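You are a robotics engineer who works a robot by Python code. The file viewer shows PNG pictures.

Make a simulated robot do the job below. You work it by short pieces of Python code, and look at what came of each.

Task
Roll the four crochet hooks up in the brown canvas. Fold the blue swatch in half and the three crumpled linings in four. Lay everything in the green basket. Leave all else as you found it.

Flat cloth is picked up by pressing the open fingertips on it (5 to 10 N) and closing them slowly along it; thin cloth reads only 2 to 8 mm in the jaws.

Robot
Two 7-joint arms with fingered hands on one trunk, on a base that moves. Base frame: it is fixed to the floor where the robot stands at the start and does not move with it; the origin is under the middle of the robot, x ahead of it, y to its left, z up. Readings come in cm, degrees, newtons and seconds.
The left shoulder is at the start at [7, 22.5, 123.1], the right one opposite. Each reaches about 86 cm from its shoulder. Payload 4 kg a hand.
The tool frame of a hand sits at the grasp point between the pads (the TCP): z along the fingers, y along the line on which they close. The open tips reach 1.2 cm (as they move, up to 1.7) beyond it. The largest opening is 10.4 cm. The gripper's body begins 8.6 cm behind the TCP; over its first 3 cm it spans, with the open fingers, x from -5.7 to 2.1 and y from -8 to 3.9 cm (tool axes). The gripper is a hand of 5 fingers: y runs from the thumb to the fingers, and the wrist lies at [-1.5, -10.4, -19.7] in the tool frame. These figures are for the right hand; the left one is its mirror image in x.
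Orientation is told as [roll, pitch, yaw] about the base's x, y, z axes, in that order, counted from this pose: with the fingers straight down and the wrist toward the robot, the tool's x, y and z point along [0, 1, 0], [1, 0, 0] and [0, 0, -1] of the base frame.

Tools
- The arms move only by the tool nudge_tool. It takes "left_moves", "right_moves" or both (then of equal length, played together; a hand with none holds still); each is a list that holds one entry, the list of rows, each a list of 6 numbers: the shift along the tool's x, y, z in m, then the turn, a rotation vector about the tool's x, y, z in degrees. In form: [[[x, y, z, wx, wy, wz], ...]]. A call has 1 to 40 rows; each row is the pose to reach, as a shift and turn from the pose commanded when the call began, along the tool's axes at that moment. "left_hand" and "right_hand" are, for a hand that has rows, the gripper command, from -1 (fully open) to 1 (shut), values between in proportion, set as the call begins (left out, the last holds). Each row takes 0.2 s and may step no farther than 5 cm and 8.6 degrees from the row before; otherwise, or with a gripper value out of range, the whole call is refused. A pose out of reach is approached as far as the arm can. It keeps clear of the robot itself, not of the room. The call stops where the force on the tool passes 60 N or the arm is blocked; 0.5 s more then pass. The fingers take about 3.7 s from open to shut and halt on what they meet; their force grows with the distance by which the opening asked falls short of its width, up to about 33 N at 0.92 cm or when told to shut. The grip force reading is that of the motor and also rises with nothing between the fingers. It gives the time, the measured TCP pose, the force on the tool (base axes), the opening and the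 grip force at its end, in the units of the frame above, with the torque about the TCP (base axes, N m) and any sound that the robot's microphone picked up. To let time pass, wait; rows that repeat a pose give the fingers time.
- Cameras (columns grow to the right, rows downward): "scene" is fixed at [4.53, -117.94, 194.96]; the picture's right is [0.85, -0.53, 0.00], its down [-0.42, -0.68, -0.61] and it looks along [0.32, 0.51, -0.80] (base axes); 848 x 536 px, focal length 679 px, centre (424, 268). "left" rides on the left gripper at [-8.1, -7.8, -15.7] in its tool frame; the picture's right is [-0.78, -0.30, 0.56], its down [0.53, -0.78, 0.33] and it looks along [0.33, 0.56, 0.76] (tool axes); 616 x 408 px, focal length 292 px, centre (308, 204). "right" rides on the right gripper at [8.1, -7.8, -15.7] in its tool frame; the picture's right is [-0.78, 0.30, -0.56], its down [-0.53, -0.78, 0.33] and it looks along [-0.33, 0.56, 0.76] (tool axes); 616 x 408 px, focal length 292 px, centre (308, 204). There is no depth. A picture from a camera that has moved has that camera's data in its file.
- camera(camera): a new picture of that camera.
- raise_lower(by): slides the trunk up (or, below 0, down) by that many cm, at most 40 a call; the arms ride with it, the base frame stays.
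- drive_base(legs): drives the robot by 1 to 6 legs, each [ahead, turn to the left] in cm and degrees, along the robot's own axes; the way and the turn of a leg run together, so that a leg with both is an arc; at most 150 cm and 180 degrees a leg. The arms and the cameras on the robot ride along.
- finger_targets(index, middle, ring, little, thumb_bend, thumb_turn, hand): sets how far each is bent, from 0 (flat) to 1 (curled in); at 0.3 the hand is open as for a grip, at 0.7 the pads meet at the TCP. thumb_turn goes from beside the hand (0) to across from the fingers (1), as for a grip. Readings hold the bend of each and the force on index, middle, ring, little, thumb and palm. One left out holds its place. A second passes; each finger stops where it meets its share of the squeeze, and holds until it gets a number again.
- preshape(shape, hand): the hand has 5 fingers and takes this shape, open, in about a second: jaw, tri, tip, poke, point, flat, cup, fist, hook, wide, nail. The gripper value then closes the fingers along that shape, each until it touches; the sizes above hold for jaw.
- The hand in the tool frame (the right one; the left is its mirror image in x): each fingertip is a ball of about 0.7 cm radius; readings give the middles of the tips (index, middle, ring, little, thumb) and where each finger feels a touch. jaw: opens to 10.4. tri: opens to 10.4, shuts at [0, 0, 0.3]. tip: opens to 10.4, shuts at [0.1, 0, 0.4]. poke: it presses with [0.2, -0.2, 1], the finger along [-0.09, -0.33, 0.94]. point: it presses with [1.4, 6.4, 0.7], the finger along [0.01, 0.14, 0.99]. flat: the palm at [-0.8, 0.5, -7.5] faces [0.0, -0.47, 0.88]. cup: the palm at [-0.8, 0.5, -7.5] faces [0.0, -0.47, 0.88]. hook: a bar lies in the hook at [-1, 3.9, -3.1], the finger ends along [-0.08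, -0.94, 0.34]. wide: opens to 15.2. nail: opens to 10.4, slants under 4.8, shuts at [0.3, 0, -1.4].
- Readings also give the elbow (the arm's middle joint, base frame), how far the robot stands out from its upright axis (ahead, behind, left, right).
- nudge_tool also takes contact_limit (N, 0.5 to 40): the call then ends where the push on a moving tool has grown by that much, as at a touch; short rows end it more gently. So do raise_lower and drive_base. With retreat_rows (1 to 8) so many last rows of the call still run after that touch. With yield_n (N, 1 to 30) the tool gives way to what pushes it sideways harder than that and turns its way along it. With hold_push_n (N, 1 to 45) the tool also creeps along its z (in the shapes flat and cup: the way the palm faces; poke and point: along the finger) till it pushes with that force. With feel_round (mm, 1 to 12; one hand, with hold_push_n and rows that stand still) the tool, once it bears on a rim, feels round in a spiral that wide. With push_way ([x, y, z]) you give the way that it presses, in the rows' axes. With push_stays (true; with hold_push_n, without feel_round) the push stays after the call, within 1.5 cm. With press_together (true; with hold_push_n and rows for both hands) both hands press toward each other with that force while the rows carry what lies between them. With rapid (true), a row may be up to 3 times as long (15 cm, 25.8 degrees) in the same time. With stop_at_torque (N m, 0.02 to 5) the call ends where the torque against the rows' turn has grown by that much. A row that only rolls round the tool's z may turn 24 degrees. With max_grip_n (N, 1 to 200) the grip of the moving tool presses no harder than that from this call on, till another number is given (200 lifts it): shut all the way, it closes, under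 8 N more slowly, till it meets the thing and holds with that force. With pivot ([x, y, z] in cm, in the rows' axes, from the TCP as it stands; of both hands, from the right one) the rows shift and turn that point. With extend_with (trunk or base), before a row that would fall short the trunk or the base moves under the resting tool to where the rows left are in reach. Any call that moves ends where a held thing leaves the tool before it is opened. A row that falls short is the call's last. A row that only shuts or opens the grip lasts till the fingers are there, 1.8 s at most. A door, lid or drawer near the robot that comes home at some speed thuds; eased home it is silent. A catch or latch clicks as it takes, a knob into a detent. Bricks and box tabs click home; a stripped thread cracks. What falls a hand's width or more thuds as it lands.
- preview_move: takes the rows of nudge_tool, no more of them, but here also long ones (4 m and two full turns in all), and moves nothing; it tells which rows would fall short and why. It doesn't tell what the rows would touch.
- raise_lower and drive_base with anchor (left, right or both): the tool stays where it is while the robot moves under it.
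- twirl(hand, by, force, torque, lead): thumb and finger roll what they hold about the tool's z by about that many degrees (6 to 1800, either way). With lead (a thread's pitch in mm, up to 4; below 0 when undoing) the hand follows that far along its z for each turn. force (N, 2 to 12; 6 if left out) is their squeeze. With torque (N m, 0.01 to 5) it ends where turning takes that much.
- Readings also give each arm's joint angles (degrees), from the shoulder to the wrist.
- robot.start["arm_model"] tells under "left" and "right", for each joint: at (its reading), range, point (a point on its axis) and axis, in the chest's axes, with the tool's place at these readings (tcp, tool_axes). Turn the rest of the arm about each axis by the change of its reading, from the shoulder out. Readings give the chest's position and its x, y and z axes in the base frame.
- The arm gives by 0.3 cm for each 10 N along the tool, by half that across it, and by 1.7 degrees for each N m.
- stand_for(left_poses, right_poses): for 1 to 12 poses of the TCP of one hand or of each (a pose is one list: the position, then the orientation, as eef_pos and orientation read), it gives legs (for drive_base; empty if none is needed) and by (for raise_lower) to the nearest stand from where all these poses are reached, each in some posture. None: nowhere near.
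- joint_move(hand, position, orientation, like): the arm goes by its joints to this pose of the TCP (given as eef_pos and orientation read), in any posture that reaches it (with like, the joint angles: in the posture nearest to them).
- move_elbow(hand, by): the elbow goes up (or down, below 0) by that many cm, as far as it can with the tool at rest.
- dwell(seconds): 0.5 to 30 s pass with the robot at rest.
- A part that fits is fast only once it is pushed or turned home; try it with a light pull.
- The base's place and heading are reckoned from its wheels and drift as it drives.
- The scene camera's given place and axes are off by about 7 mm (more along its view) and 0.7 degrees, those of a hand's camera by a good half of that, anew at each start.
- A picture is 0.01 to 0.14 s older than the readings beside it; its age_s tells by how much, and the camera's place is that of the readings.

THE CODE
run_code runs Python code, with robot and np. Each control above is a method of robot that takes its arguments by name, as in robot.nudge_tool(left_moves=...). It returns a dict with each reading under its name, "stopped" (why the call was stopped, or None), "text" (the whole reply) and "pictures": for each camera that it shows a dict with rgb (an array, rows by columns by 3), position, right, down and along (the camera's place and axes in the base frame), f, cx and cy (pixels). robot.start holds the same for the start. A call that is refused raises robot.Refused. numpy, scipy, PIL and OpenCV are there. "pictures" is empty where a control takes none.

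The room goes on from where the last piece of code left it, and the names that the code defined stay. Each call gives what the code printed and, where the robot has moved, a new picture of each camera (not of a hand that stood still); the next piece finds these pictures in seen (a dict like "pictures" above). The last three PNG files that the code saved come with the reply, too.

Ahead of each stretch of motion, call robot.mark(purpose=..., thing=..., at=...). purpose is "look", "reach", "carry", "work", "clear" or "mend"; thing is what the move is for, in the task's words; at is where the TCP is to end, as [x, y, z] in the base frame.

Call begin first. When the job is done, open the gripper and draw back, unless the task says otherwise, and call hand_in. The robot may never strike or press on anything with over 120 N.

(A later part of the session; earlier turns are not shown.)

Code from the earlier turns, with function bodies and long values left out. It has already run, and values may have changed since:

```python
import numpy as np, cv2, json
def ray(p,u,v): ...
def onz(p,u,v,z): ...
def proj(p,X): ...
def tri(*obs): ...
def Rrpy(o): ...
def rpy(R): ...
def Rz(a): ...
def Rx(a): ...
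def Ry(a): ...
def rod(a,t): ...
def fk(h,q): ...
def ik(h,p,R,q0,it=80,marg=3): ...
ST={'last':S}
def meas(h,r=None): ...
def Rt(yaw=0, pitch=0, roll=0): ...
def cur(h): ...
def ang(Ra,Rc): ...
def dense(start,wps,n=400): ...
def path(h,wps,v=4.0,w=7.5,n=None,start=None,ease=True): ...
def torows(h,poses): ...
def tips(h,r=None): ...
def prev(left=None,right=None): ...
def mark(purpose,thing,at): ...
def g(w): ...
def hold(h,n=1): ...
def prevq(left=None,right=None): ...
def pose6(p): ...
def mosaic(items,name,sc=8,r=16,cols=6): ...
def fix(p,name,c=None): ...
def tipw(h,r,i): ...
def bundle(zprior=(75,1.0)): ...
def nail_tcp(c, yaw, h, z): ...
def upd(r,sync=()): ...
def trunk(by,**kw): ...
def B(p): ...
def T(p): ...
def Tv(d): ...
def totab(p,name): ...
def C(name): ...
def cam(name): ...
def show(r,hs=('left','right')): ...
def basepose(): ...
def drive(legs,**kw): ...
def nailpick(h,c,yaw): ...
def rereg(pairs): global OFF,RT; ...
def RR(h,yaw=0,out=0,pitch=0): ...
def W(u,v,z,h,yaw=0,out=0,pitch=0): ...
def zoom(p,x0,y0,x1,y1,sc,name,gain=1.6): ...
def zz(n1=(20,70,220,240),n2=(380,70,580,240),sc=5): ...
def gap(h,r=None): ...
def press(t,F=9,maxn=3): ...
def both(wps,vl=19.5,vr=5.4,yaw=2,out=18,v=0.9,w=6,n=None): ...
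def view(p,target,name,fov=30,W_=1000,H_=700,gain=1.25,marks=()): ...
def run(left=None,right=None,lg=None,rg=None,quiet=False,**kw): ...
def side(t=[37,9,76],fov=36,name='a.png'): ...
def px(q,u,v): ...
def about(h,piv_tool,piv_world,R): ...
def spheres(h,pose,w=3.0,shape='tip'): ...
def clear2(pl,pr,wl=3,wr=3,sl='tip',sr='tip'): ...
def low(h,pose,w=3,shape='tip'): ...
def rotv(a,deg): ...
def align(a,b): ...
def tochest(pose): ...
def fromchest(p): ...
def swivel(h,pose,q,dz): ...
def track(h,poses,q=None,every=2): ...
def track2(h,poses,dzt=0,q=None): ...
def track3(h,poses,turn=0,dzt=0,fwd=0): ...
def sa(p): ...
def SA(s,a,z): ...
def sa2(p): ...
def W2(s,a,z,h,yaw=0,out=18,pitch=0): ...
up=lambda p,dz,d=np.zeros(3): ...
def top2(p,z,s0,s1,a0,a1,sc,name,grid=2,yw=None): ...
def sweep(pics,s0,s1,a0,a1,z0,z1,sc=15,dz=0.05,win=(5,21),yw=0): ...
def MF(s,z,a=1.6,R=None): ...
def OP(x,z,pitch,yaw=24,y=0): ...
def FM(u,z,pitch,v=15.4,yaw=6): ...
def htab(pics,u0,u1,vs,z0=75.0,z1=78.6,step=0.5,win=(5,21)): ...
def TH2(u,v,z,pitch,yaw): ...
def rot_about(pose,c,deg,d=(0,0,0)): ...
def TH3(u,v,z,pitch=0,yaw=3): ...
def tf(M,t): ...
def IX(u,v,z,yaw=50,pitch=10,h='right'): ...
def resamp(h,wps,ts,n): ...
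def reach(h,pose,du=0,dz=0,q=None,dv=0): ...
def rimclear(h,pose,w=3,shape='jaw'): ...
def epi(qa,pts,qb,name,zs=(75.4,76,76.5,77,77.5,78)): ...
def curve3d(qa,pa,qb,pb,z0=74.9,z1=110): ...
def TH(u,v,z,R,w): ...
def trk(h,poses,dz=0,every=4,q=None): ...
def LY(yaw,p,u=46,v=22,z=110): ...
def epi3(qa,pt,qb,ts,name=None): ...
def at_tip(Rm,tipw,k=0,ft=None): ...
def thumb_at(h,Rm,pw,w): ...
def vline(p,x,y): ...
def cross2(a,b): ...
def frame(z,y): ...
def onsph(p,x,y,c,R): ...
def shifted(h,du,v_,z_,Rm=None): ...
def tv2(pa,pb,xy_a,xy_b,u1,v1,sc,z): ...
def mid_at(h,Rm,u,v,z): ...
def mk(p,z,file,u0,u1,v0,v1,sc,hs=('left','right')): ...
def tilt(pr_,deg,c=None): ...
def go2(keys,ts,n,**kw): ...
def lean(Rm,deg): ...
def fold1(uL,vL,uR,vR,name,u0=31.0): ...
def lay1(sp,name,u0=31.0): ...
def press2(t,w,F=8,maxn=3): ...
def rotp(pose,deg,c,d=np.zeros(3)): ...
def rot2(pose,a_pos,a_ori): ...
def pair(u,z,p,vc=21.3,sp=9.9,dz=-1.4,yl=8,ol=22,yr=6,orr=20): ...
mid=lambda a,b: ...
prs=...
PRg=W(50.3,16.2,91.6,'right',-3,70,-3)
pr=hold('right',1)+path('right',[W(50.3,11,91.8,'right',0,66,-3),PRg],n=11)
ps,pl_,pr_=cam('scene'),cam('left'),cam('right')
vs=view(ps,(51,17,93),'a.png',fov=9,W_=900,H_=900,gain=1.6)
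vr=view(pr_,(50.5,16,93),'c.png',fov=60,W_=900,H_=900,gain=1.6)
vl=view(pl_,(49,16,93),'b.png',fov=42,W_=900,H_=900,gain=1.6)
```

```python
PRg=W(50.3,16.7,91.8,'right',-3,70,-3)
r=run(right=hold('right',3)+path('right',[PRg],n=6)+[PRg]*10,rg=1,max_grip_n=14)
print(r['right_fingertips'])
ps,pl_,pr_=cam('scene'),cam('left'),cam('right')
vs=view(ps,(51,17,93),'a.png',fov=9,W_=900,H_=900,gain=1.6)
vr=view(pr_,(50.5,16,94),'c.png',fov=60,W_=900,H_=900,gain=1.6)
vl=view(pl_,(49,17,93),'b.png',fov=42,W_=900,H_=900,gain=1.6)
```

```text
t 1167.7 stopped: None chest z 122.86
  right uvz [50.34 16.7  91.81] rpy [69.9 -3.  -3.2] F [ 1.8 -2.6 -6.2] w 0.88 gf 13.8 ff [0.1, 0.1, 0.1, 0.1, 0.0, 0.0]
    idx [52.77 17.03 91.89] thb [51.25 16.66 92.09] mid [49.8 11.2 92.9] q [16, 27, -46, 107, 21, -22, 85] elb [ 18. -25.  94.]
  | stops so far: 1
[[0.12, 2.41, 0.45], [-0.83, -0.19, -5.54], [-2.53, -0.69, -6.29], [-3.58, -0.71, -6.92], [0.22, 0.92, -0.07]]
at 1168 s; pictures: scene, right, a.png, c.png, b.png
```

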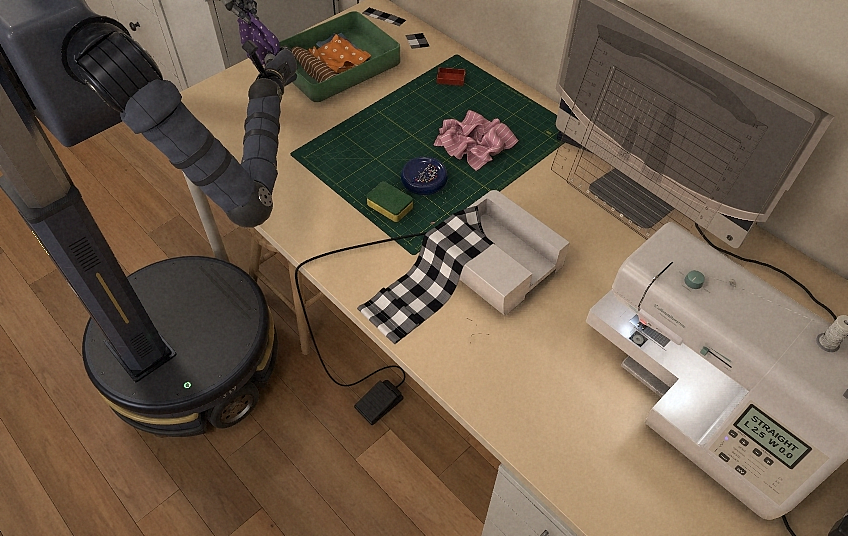

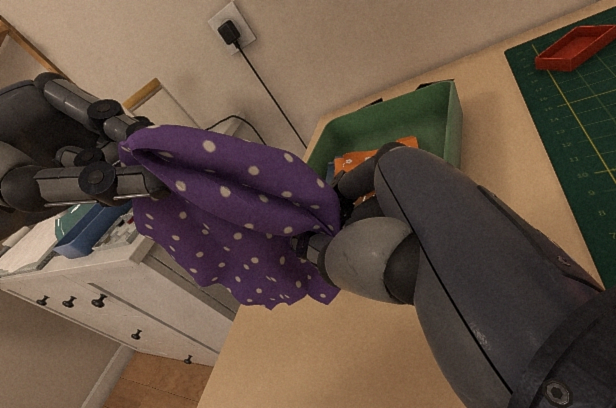

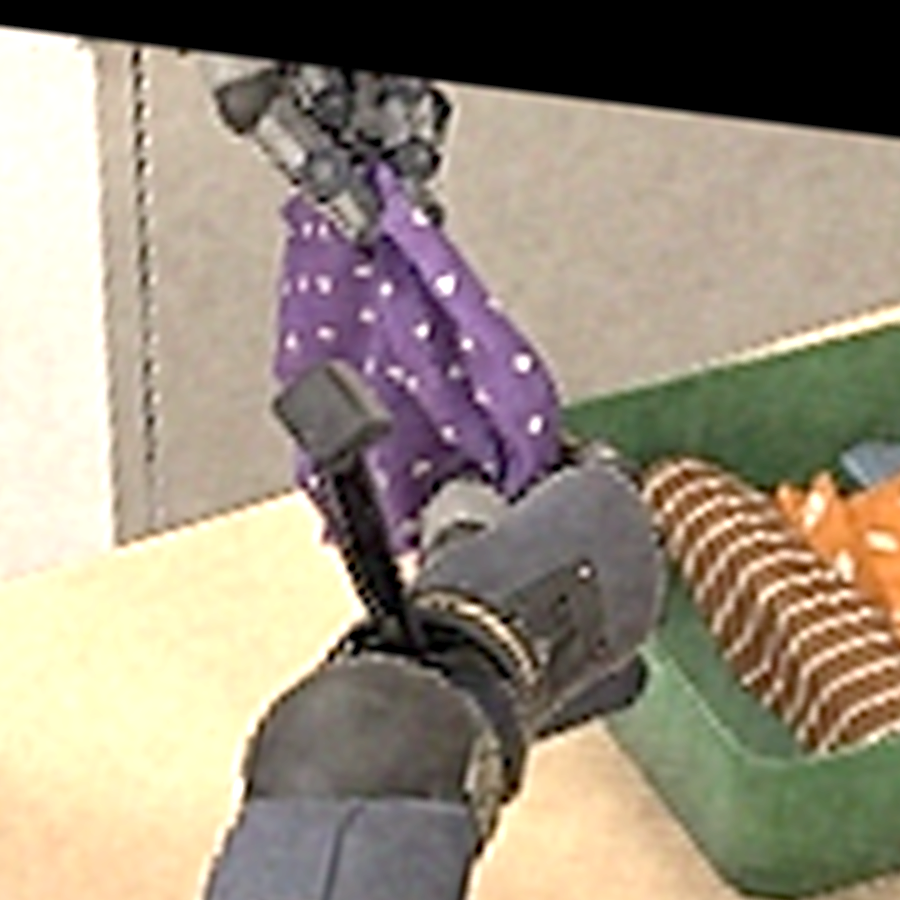

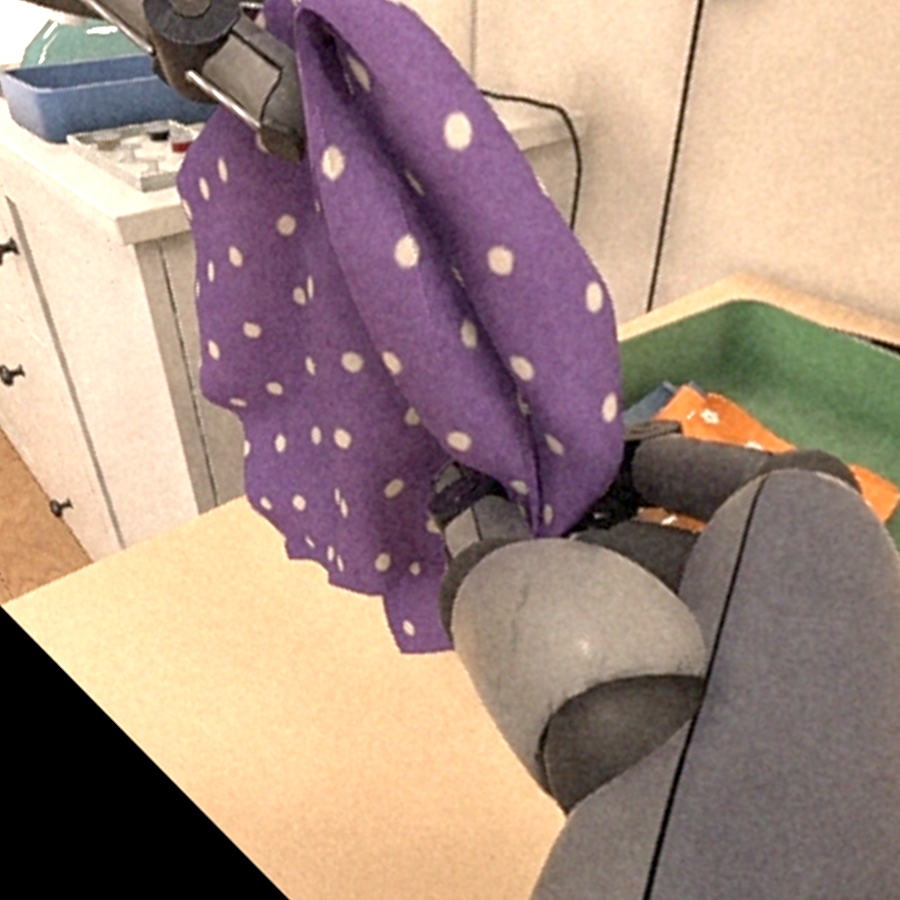

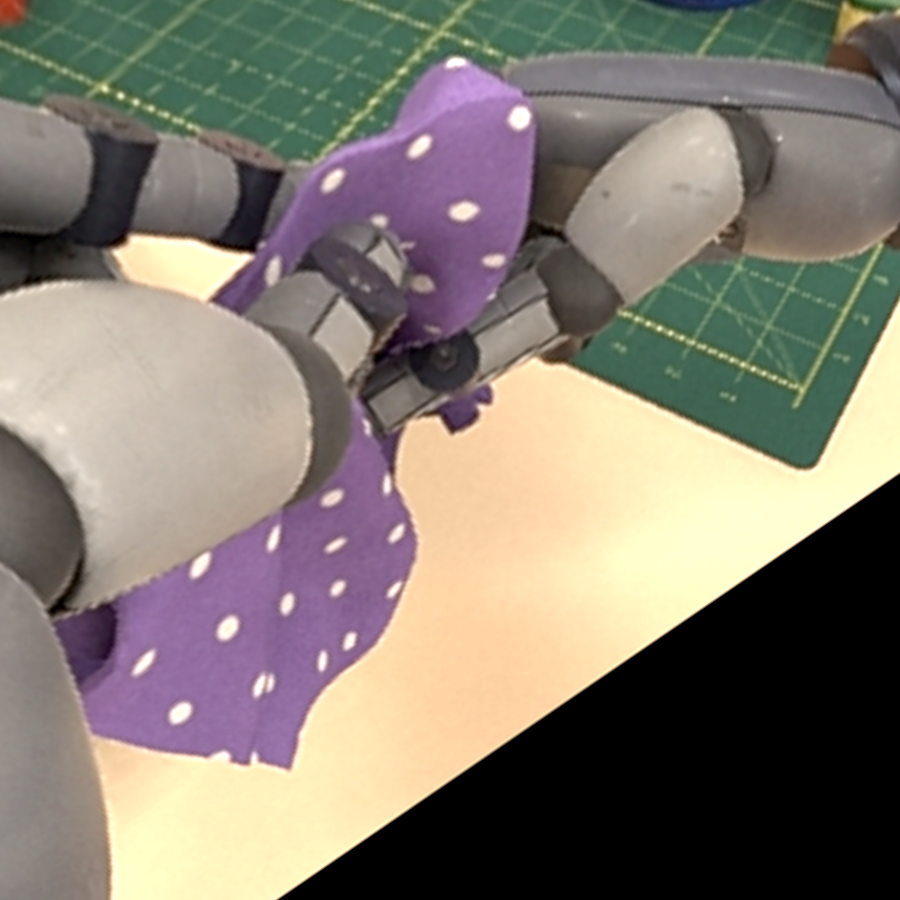

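```python
def pinoff(h):
    ft=np.array(ST['last'][h+'_fingertips']);return (ft[0]+ft[4])/2
def pin_at(h,Rm,P): return (np.array(P,float)-Rm@pinoff(h),Rm)
PLp=tips('left')[[0,4]].mean(0);PRp=tips('right')[[0,4]].mean(0);print(PLp,PRp,np.linalg.norm(PLp-PRp))
wr=[]
for al,du,o,y,p in [(30,1.4,57,-1,-4),(50,0.7,40,2,-6),(70,0.2,24,5,-8),(82,0,15,6,-8)]:
    rad=np.sqrt(9.1**2-du**2);a=np.radians(al)
    wr.append(pin_at('right',RR('right',y,o,p),PLp+[du,-rad*np.sin(a),-rad*np.cos(a)]))
pr=path('right',wr,n=15)
print(min(clear2(cur('left'),b,0.3,0.3)[0] for b in pr));trk('right',pr,every=5)
mark('mend','purple lining: hang it from the closed edges',wr[-1][0])
r=run(right=pr)
print(r['right_fingertips'])
ps,pl_,pr_=cam('scene'),cam('left'),cam('right')
vs=view(ps,(50,15,94),'a.png',fov=10,W_=900,H_=900,gain=1.6)
vr=view(pr_,(50,15,95),'c.png',fov=60,W_=900,H_=900,gain=1.6)
vl=view(pl_,(50,15,95),'b.png',fov=50,W_=900,H_=900,gain=1.6)
```

```text
[ 49.93837034  18.95506881 100.66240253] [52.00774099 16.84708419 91.99136074] 9.160396260653814
7.4
0 [ 16  28 -47 108  21 -23  84] err 0.0 elb(chest) [ 17. -37. -28.] wr [ 37. -14. -26.]
5 [ 24  34 -49 119  21 -46  81] err 0.0 elb(chest) [ 20. -40. -25.] wr [ 37. -15. -18.]
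10 [ 37  34 -54 127  22 -73  75] err 0.0 elb(chest) [ 25. -40. -22.] wr [ 36. -13. -11.]
14 [ 47  30 -58 129  23 -90  71] err 0.0 elb(chest) [ 29. -37. -20.] wr [ 35. -10.  -6.]
t 1172.1 stopped: None chest z 122.82
  right uvz [48.33  9.64 99.26] rpy [14.1 -7.6  6.2] F [ 0.9  0.8 -2.2] w 1.06 gf 13.8 ff [0.1, 0.0, 0.1, 0.0, 0.0, 0.0]
    idx [50.86 10.03 99.14] thb [49.39  9.9  99.52] mid [ 47.7   7.2 104.7] q [47, 29, -58, 128, 23, -90, 71] elb [ 31. -26. 103.]
  | stops so far: 1
[[0.0, 2.51, 0.47], [-0.92, -0.12, -5.88], [-2.45, -0.41, -6.57], [-3.72, -0.66, -6.96], [0.17, 1.1, -0.08]]
at 1172 s; pictures: scene, right, a.png, c.png, b.png
```

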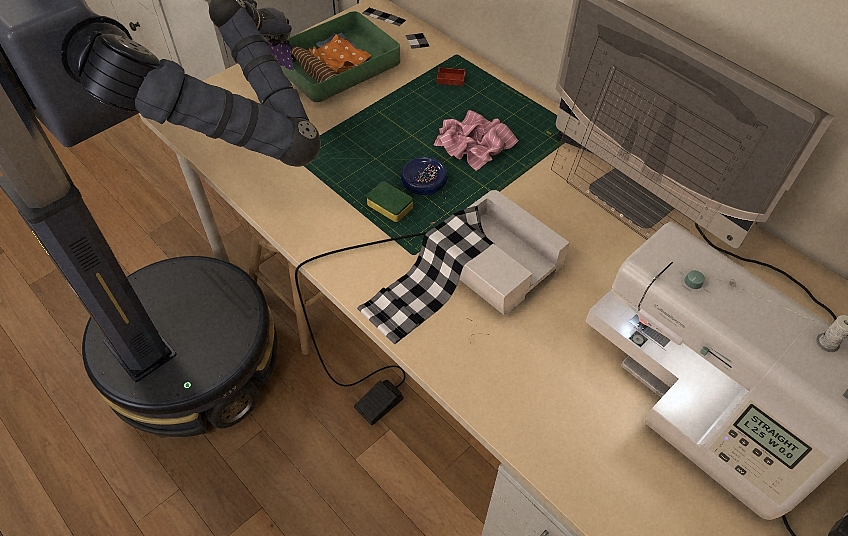

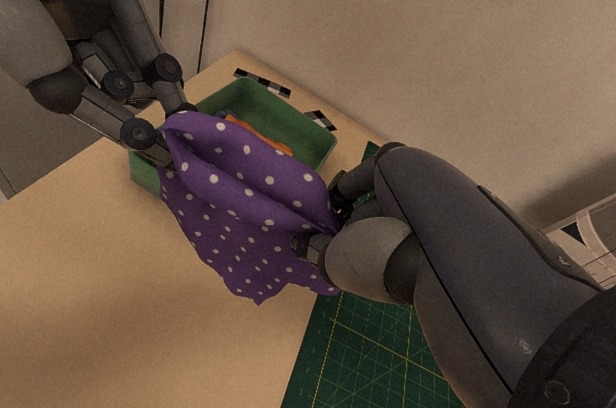

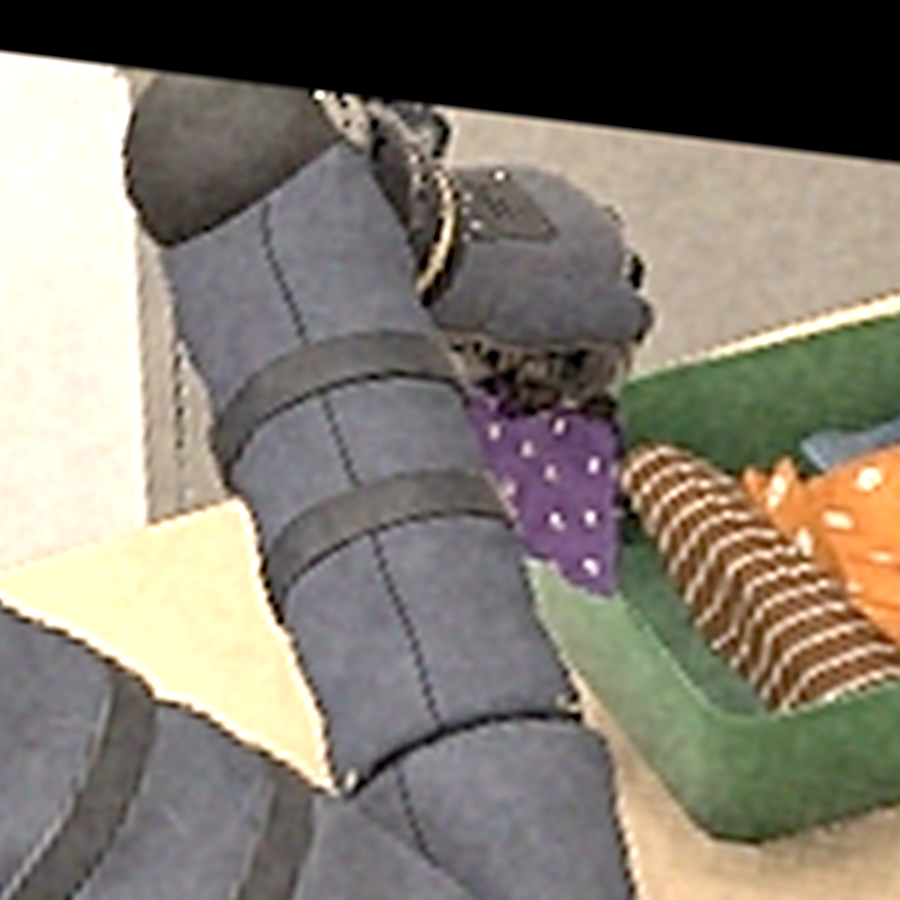

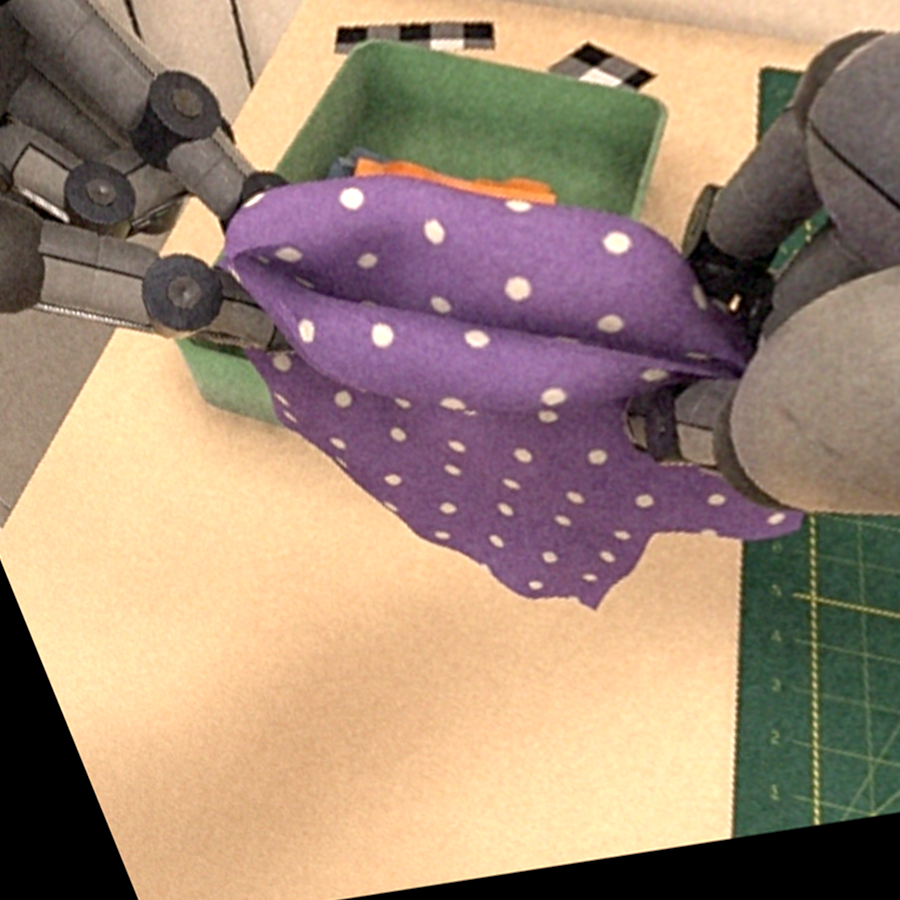

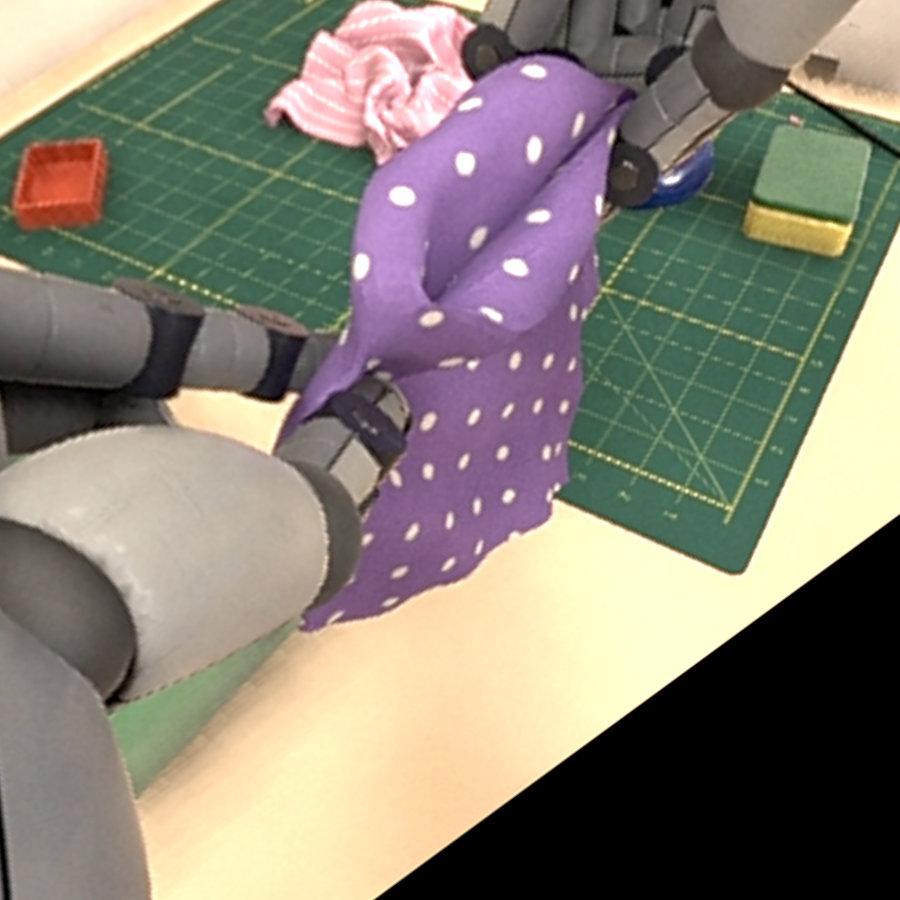

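```python
print(tri((vl,550,521),(vr,596,607)),tri((vl,567,487),(vr,650,534)),tri((vl,303,628),(vr,283,425)), tri((vl,432,300),(vr,235,262)),tri((vl,632,95),(vr,745,370)))
vr2=view(pr_,(50,14,90),'c.png',fov=42,W_=1100,H_=800,gain=1.7)
vl2=view(pl_,(50,14,90),'b.png',fov=28,W_=1000,H_=800,gain=1.7)
```

```text
(array([49.52,  9.25, 85.99]), [0.3, 0.3]) (array([50.22,  8.63, 88.74]), [1.65, 1.65]) (array([50.62, 20.73, 93.34]), [0.12, 0.12]) (array([ 48.02,  18.7 , 103.71]), [0.02, 0.02]) (array([ 48.77,   8.87, 102.63]), [0.01, 0.01])
at 1172 s; pictures: c.png, b.png
```

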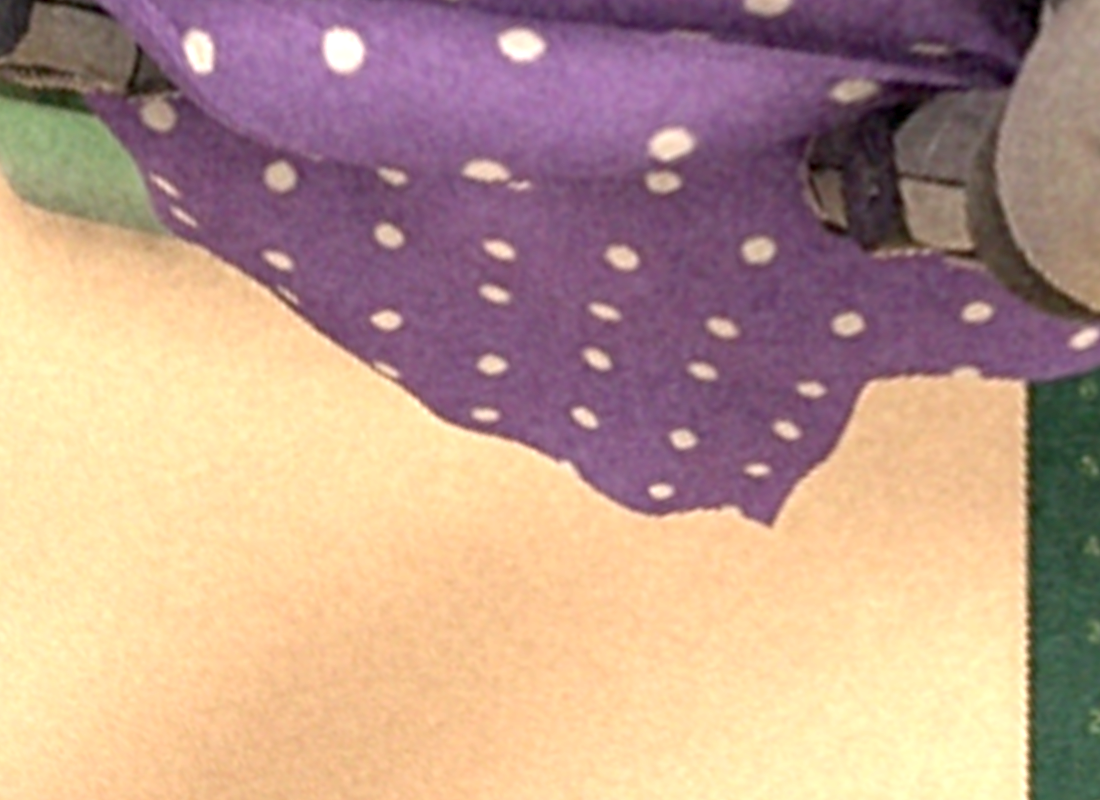

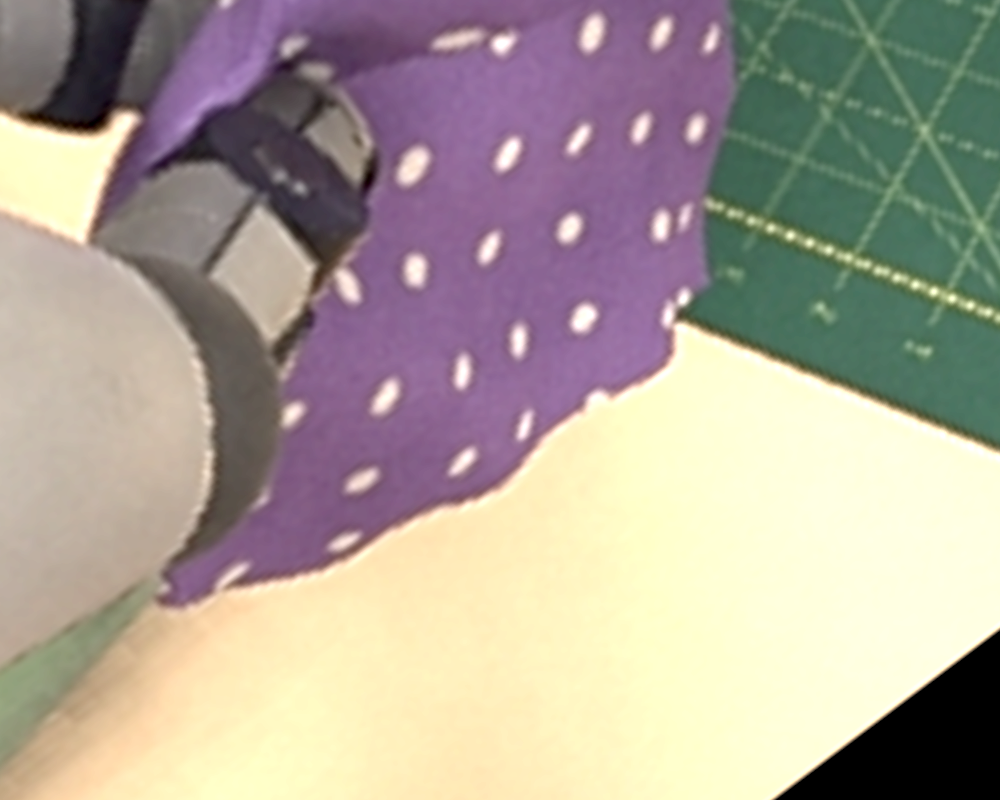

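```python
A_=tri((vl2,708,287),(vr2,773,527));print(A_,proj(vs,A_[0]))
print(tri((vl2,672,355),(vr2,650,516)),tri((vl2,160,602),(vr2,165,230)))
o,d=ray(vs,612,597)
for v in (6,7,8,9,10,12):print(v,(o+d*(v-o[1])/d[1]).round(1))
for X in [(50,19,90),(50,14,89),(50,8,89),(50,7.5,95),(50,7.5,101)]:print(X,proj(vs,np.array(X,float)).round(0))
```

```text
(array([48.7 ,  9.43, 88.64]), [0.0, 0.0]) [490.51573051 668.79827126]
(array([48.17, 11.79, 89.76]), [0.06, 0.06]) (array([50.62, 20.83, 93.45]), [0.12, 0.12])
6 [51.5  6.  93. ]
7 [52.1  7.  92.1]
8 [52.6  8.  91.3]
9 [53.2  9.  90.5]
10 [53.8 10.  89.6]
12 [54.9 12.  88. ]
(50, 19, 90) [399. 486.]
(50, 14, 89) [463. 581.]
(50, 8, 89) [543. 672.]
(50, 7.5, 95) [552. 537.]
(50, 7.5, 101) [554. 388.]
at 1172 s; pictures: none, as the robot has not moved
```

```python
def pp(u,z,p,vc=22.1,sp=9.15,dz=-0.8,yl=8,ol=28,yr=6,orr=16):
    return pin_at('left',RR('left',yl,ol,p),(u,vc+sp/2,z+dz)),pin_at('right',RR('right',yr,orr,p),(u,vc-sp/2,z))
def go3(keys,ts,n,**kw):
    P_=[pp(**k) if isinstance(k,dict) else pp(*k) for k in keys]
    pl=resamp('left',[cur('left')]+[p[0] for p in P_],ts,n);pr=resamp('right',[cur('right')]+[p[1] for p in P_],ts,n)
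    dd=[np.linalg.norm(a[0]+a[1]@pinoff('left')-b[0]-b[1]@pinoff('right')) for a,b in zip(pl,pr)]
    print('clear',min(clear2(a,b,0,0)[0] for a,b in zip(pl,pr)),'span',round(min(dd),2),round(max(dd),2))
    return run(left=pl,right=pr,**kw)
for k in [(81,100.5,-36),(83,88,-42),(80,87,-38),(75,82.8,-26),(73,80.3,-22)]:
    a,b=pp(*k)
    for dz in (0,-10): print(k,dz,reach('left',a,dz=dz)[:2],reach('right',b,dz=dz)[:2])
    print('   ',clear2(a,b,0,0),rimclear('left',a,3,'tip'),rimclear('right',b,3,'tip'),low('left',a,3),low('right',b,3))
```

```text
(81, 100.5, -36) 0 ([64, 27, -64, 54, 96, -14, -14], 0.0) ([60, 4, -59, 58, -1, -35, 64], 0.0)
(81, 100.5, -36) -10 ([71, 30, -60, 61, 77, -24, 7], 0.0) ([68, 6, -57, 64, 10, -45, 56], 0.0)
    (2.6, [63.0, 28.0, 110.0]) 17.4 17.3 97.62 97.12
(83, 88, -42) 0 ([66, 7, -124, 9, 65, 32, 64], 0.7) ([60, -14, -57, 8, -102, -15, 158], 0.0)
(83, 88, -42) -10 ([80, 22, -113, 42, 70, 19, 47], 0.0) ([58, 0, -55, 47, -21, -24, 75], 0.0)
    (2.6, [64.0, 28.0, 96.0]) 5.7 6.3 84.95 84.31
(80, 87, -38) 0 ([69, 18, -112, 32, 65, 24, 51], 0.0) ([49, -4, -50, 38, -43, -17, 90], 0.0)
(80, 87, -38) -10 ([79, 29, -107, 55, 76, 11, 35], 0.0) ([56, 4, -59, 58, -12, -32, 71], 0.0)
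    (2.6, [62.0, 28.0, 96.0]) 5.3 5.8 84.07 83.51
(75, 82.8, -26) 0 ([48, 22, -54, 46, 107, -16, -38], 0.0) ([48, 3, -62, 51, -10, -29, 74], 0.0)
(75, 82.8, -26) -10 ([58, 33, -68, 65, 77, -16, 11], 0.0) ([54, 8, -62, 68, 4, -43, 65], 0.0)
    (2.6, [59.0, 28.0, 96.0]) 1.9 2.7 80.24 80.0
(73, 80.3, -22) 0 ([48, 24, -60, 48, 107, -15, -31], 0.0) ([46, 3, -63, 52, -6, -31, 72], 0.0)
(73, 80.3, -22) -10 ([56, 34, -67, 67, 74, -18, 15], 0.0) ([52, 9, -62, 69, 6, -45, 64], 0.0)
    (2.6, [58.0, 28.0, 94.0]) -0.6 0.5 77.88 77.75
at 1172 s; pictures: none, as the robot has not moved
```

```python
def pp(u,z,p,vc=21.5,sp=9.15,dz=-0.8,yl=8,ol=23,yr=6,orr=19):
    return pin_at('left',RR('left',yl,ol,p),(u,vc+sp/2,z+dz)),pin_at('right',RR('right',yr,orr,p),(u,vc-sp/2,z))
print(clear2(*pp(81,100.5,-36),0,0))
mark('carry','purple lining into the basket',(81,17,90.5))
r=go3([dict(u=60,z=101,p=-17,vc=17.5,dz=0.4,ol=45,orr=16),dict(u=72,z=101.3,p=-28,vc=20.5,dz=-0.6,ol=29,orr=18),(81,101,-37)],[0,0.36,0.7,1],22,quiet=True)
r=trunk(-10);show(r,('left','right'))
ps,pl_,pr_=cam('scene'),cam('left'),cam('right')
vs=view(ps,(79,21,83),'a.png',fov=13,W_=1000,H_=800,gain=1.5)
vr=view(pr_,(80,21,84),'c.png',fov=65,W_=1000,H_=800,gain=1.5)
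vl=view(pl_,(80,21,84),'b.png',fov=65,W_=1000,H_=800,gain=1.5)
```

```text
(1.9, [63.0, 26.0, 110.0])
clear 1.9 span 9.15 9.21
t 1179.1 stopped: None chest z 112.9
  left uvz [80.86 26.17 91.07] rpy [-16.8 -36.9  -9.8] F [ 0.8 -1.9  2. ] w 0.0 gf 8.7 ff [0.1, 0.0, 0.0, 0.0, 0.0, 0.1]
    idx [81.3  25.79 91.02] thb [80.56 26.84 90.2 ] mid [77.9 29.3 95.3] q [65, 28, -66, 60, 58, -13, 22] elb [ 34.  48. 101.]
  right uvz [79.44 16.71 90.04] rpy [ 14.3 -36.6   7.7] F [ 0.3  3.2 -3. ] w 1.03 gf 13.8 ff [0.0, 0.1, 0.0, 0.1, 0.0, 0.0]
    idx [81.69 17.13 91.17] thb [80.23 16.96 90.79] mid [76.3 14.  94.3] q [60, 6, -59, 59, 1, -32, 64] elb [ 38. -13.  97.]
  | stops so far: 1
at 1180 s; pictures: scene, right, left, a.png, c.png, b.png
```

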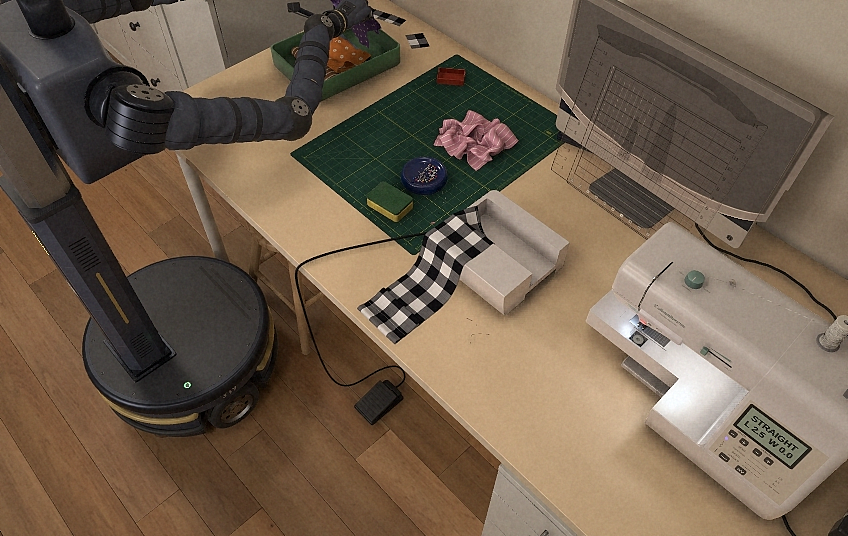

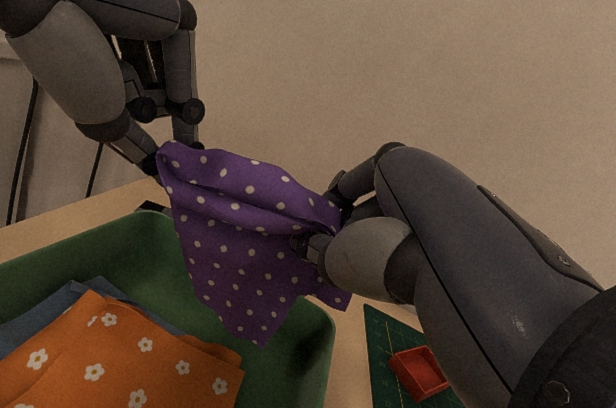

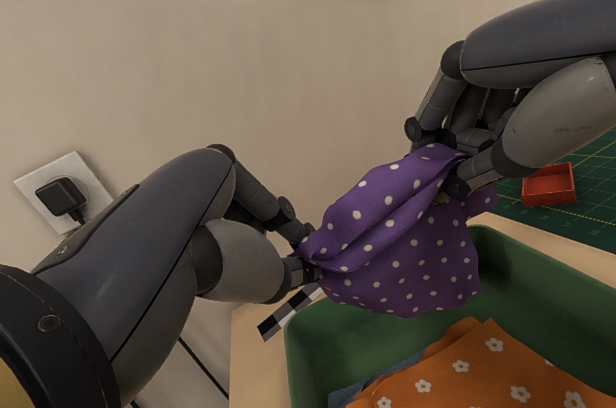

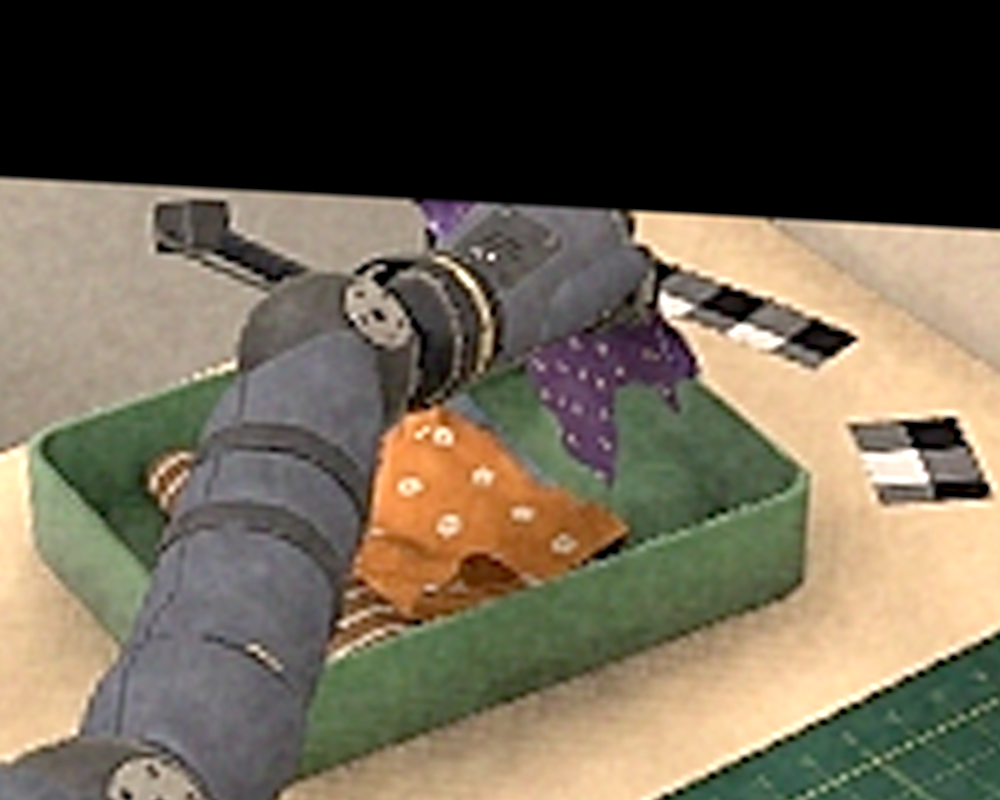

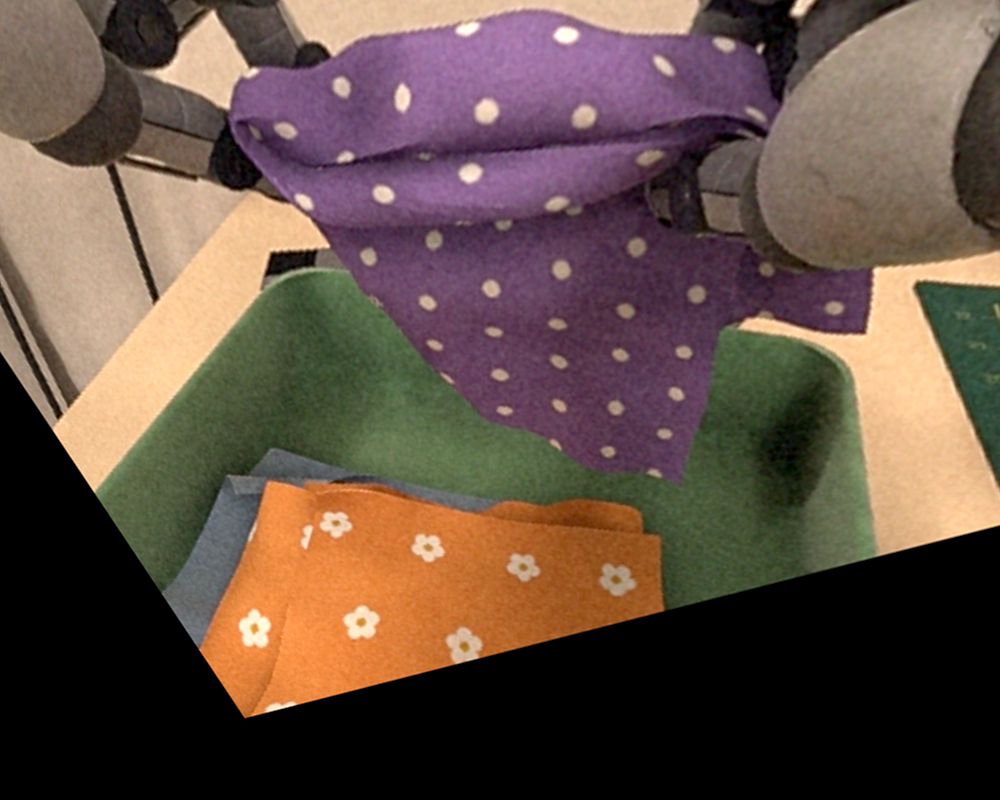

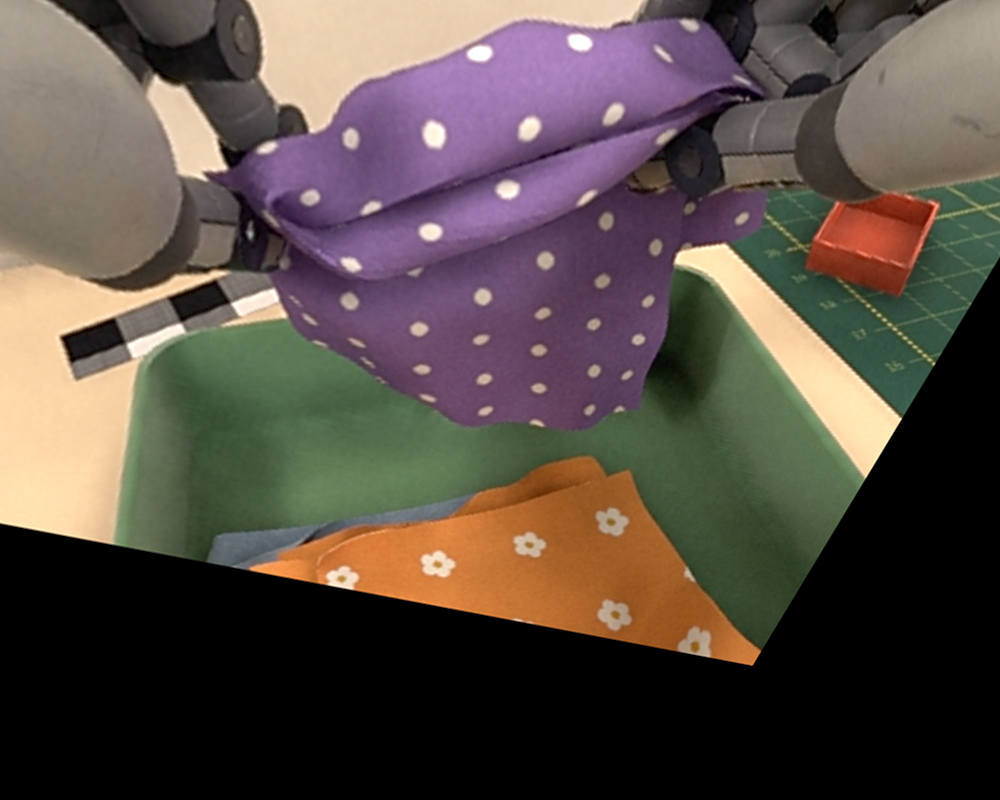

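```python
for nm,a,b in [('A',(640,409),(681,483)),('tab dot',(741,218),(834,308)),('tab corner',(760,232),(866,333)),('dot',(690,207),(766,269)),('edge',(682,250),(722,330)),('d',(655,247),(696,294)),('d',(648,301),(684,352)),('d',(638,339),(676,394)),('d',(627,377),(664,434)),('d',(589,410),(607,452)),('d',(537,423),(556,444)),('d',(486,411),(505,411)),('d',(429,399),(448,378)),('d',(422,370),(434,345)),('d',(418,329),(428,303)),('d',(349,301),(368,257))]:
    X=tri((vl,*a),(vr,*b));print(nm,X,proj(vs,X[0]).round(0))
print(tri((vs,679,412),(vr,866,333)),tri((vs,611,485),(vr,681,483)),tri((vs,697,372),(vr,872,270)))
view(pr_,(83,15,87),'c.png',fov=30,W_=1000,H_=800,gain=1.8)
view(pl_,(83,15,87),'b.png',fov=24,W_=1000,H_=800,gain=1.8)
view(ps,(83,17,85),'a.png',fov=6,W_=1000,H_=800,gain=1.8);
```

```text
A (array([81.48, 15.34, 80.32]), [0.19, 0.19]) [616. 487.]
tab dot (array([82.65, 12.23, 86.74]), [0.2, 0.2]) [680. 393.]
tab corner (array([83.07, 11.04, 85.75]), [0.21, 0.21]) [703. 421.]
dot (array([82.49, 14.27, 87.7 ]), [0.08, 0.08]) [650. 356.]
edge (array([80.7 , 15.31, 87.19]), [0.35, 0.35]) [604. 368.]
d (array([81.04, 16.09, 87.59]), [0.04, 0.04]) [600. 350.]
d (array([80.9 , 16.11, 85.81]), [0.04, 0.04]) [597. 384.]
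d (array([81.2 , 16.07, 84.08]), [0.06, 0.06]) [602. 414.]
d (array([81.33, 16.17, 82.35]), [0.08, 0.08]) [603. 444.]
d (array([80.57, 17.8 , 82.02]), [0.07, 0.07]) [568. 438.]
d (array([81.04, 19.41, 81.52]), [0.02, 0.02]) [556. 428.]
d (array([81.24, 21.08, 82.42]), [0.01, 0.01]) [539. 394.]
d (array([81.27, 22.86, 83.44]), [0.03, 0.03]) [517. 358.]
d (array([80.78, 23.08, 85.07]), [0.01, 0.01]) [506. 330.]
d (array([80.62, 23.11, 86.66]), [0.01, 0.01]) [502. 302.]
d (array([80.91, 24.77, 87.74]), [0.01, 0.01]) [487. 265.]
(array([81.97, 11.44, 86.35]), [0.07, 0.07]) (array([81.2 , 15.39, 80.46]), [0.08, 0.08]) (array([82.99, 11.59, 87.83]), [0.22, 0.22])
at 1180 s; pictures: c.png, b.png, a.png
```

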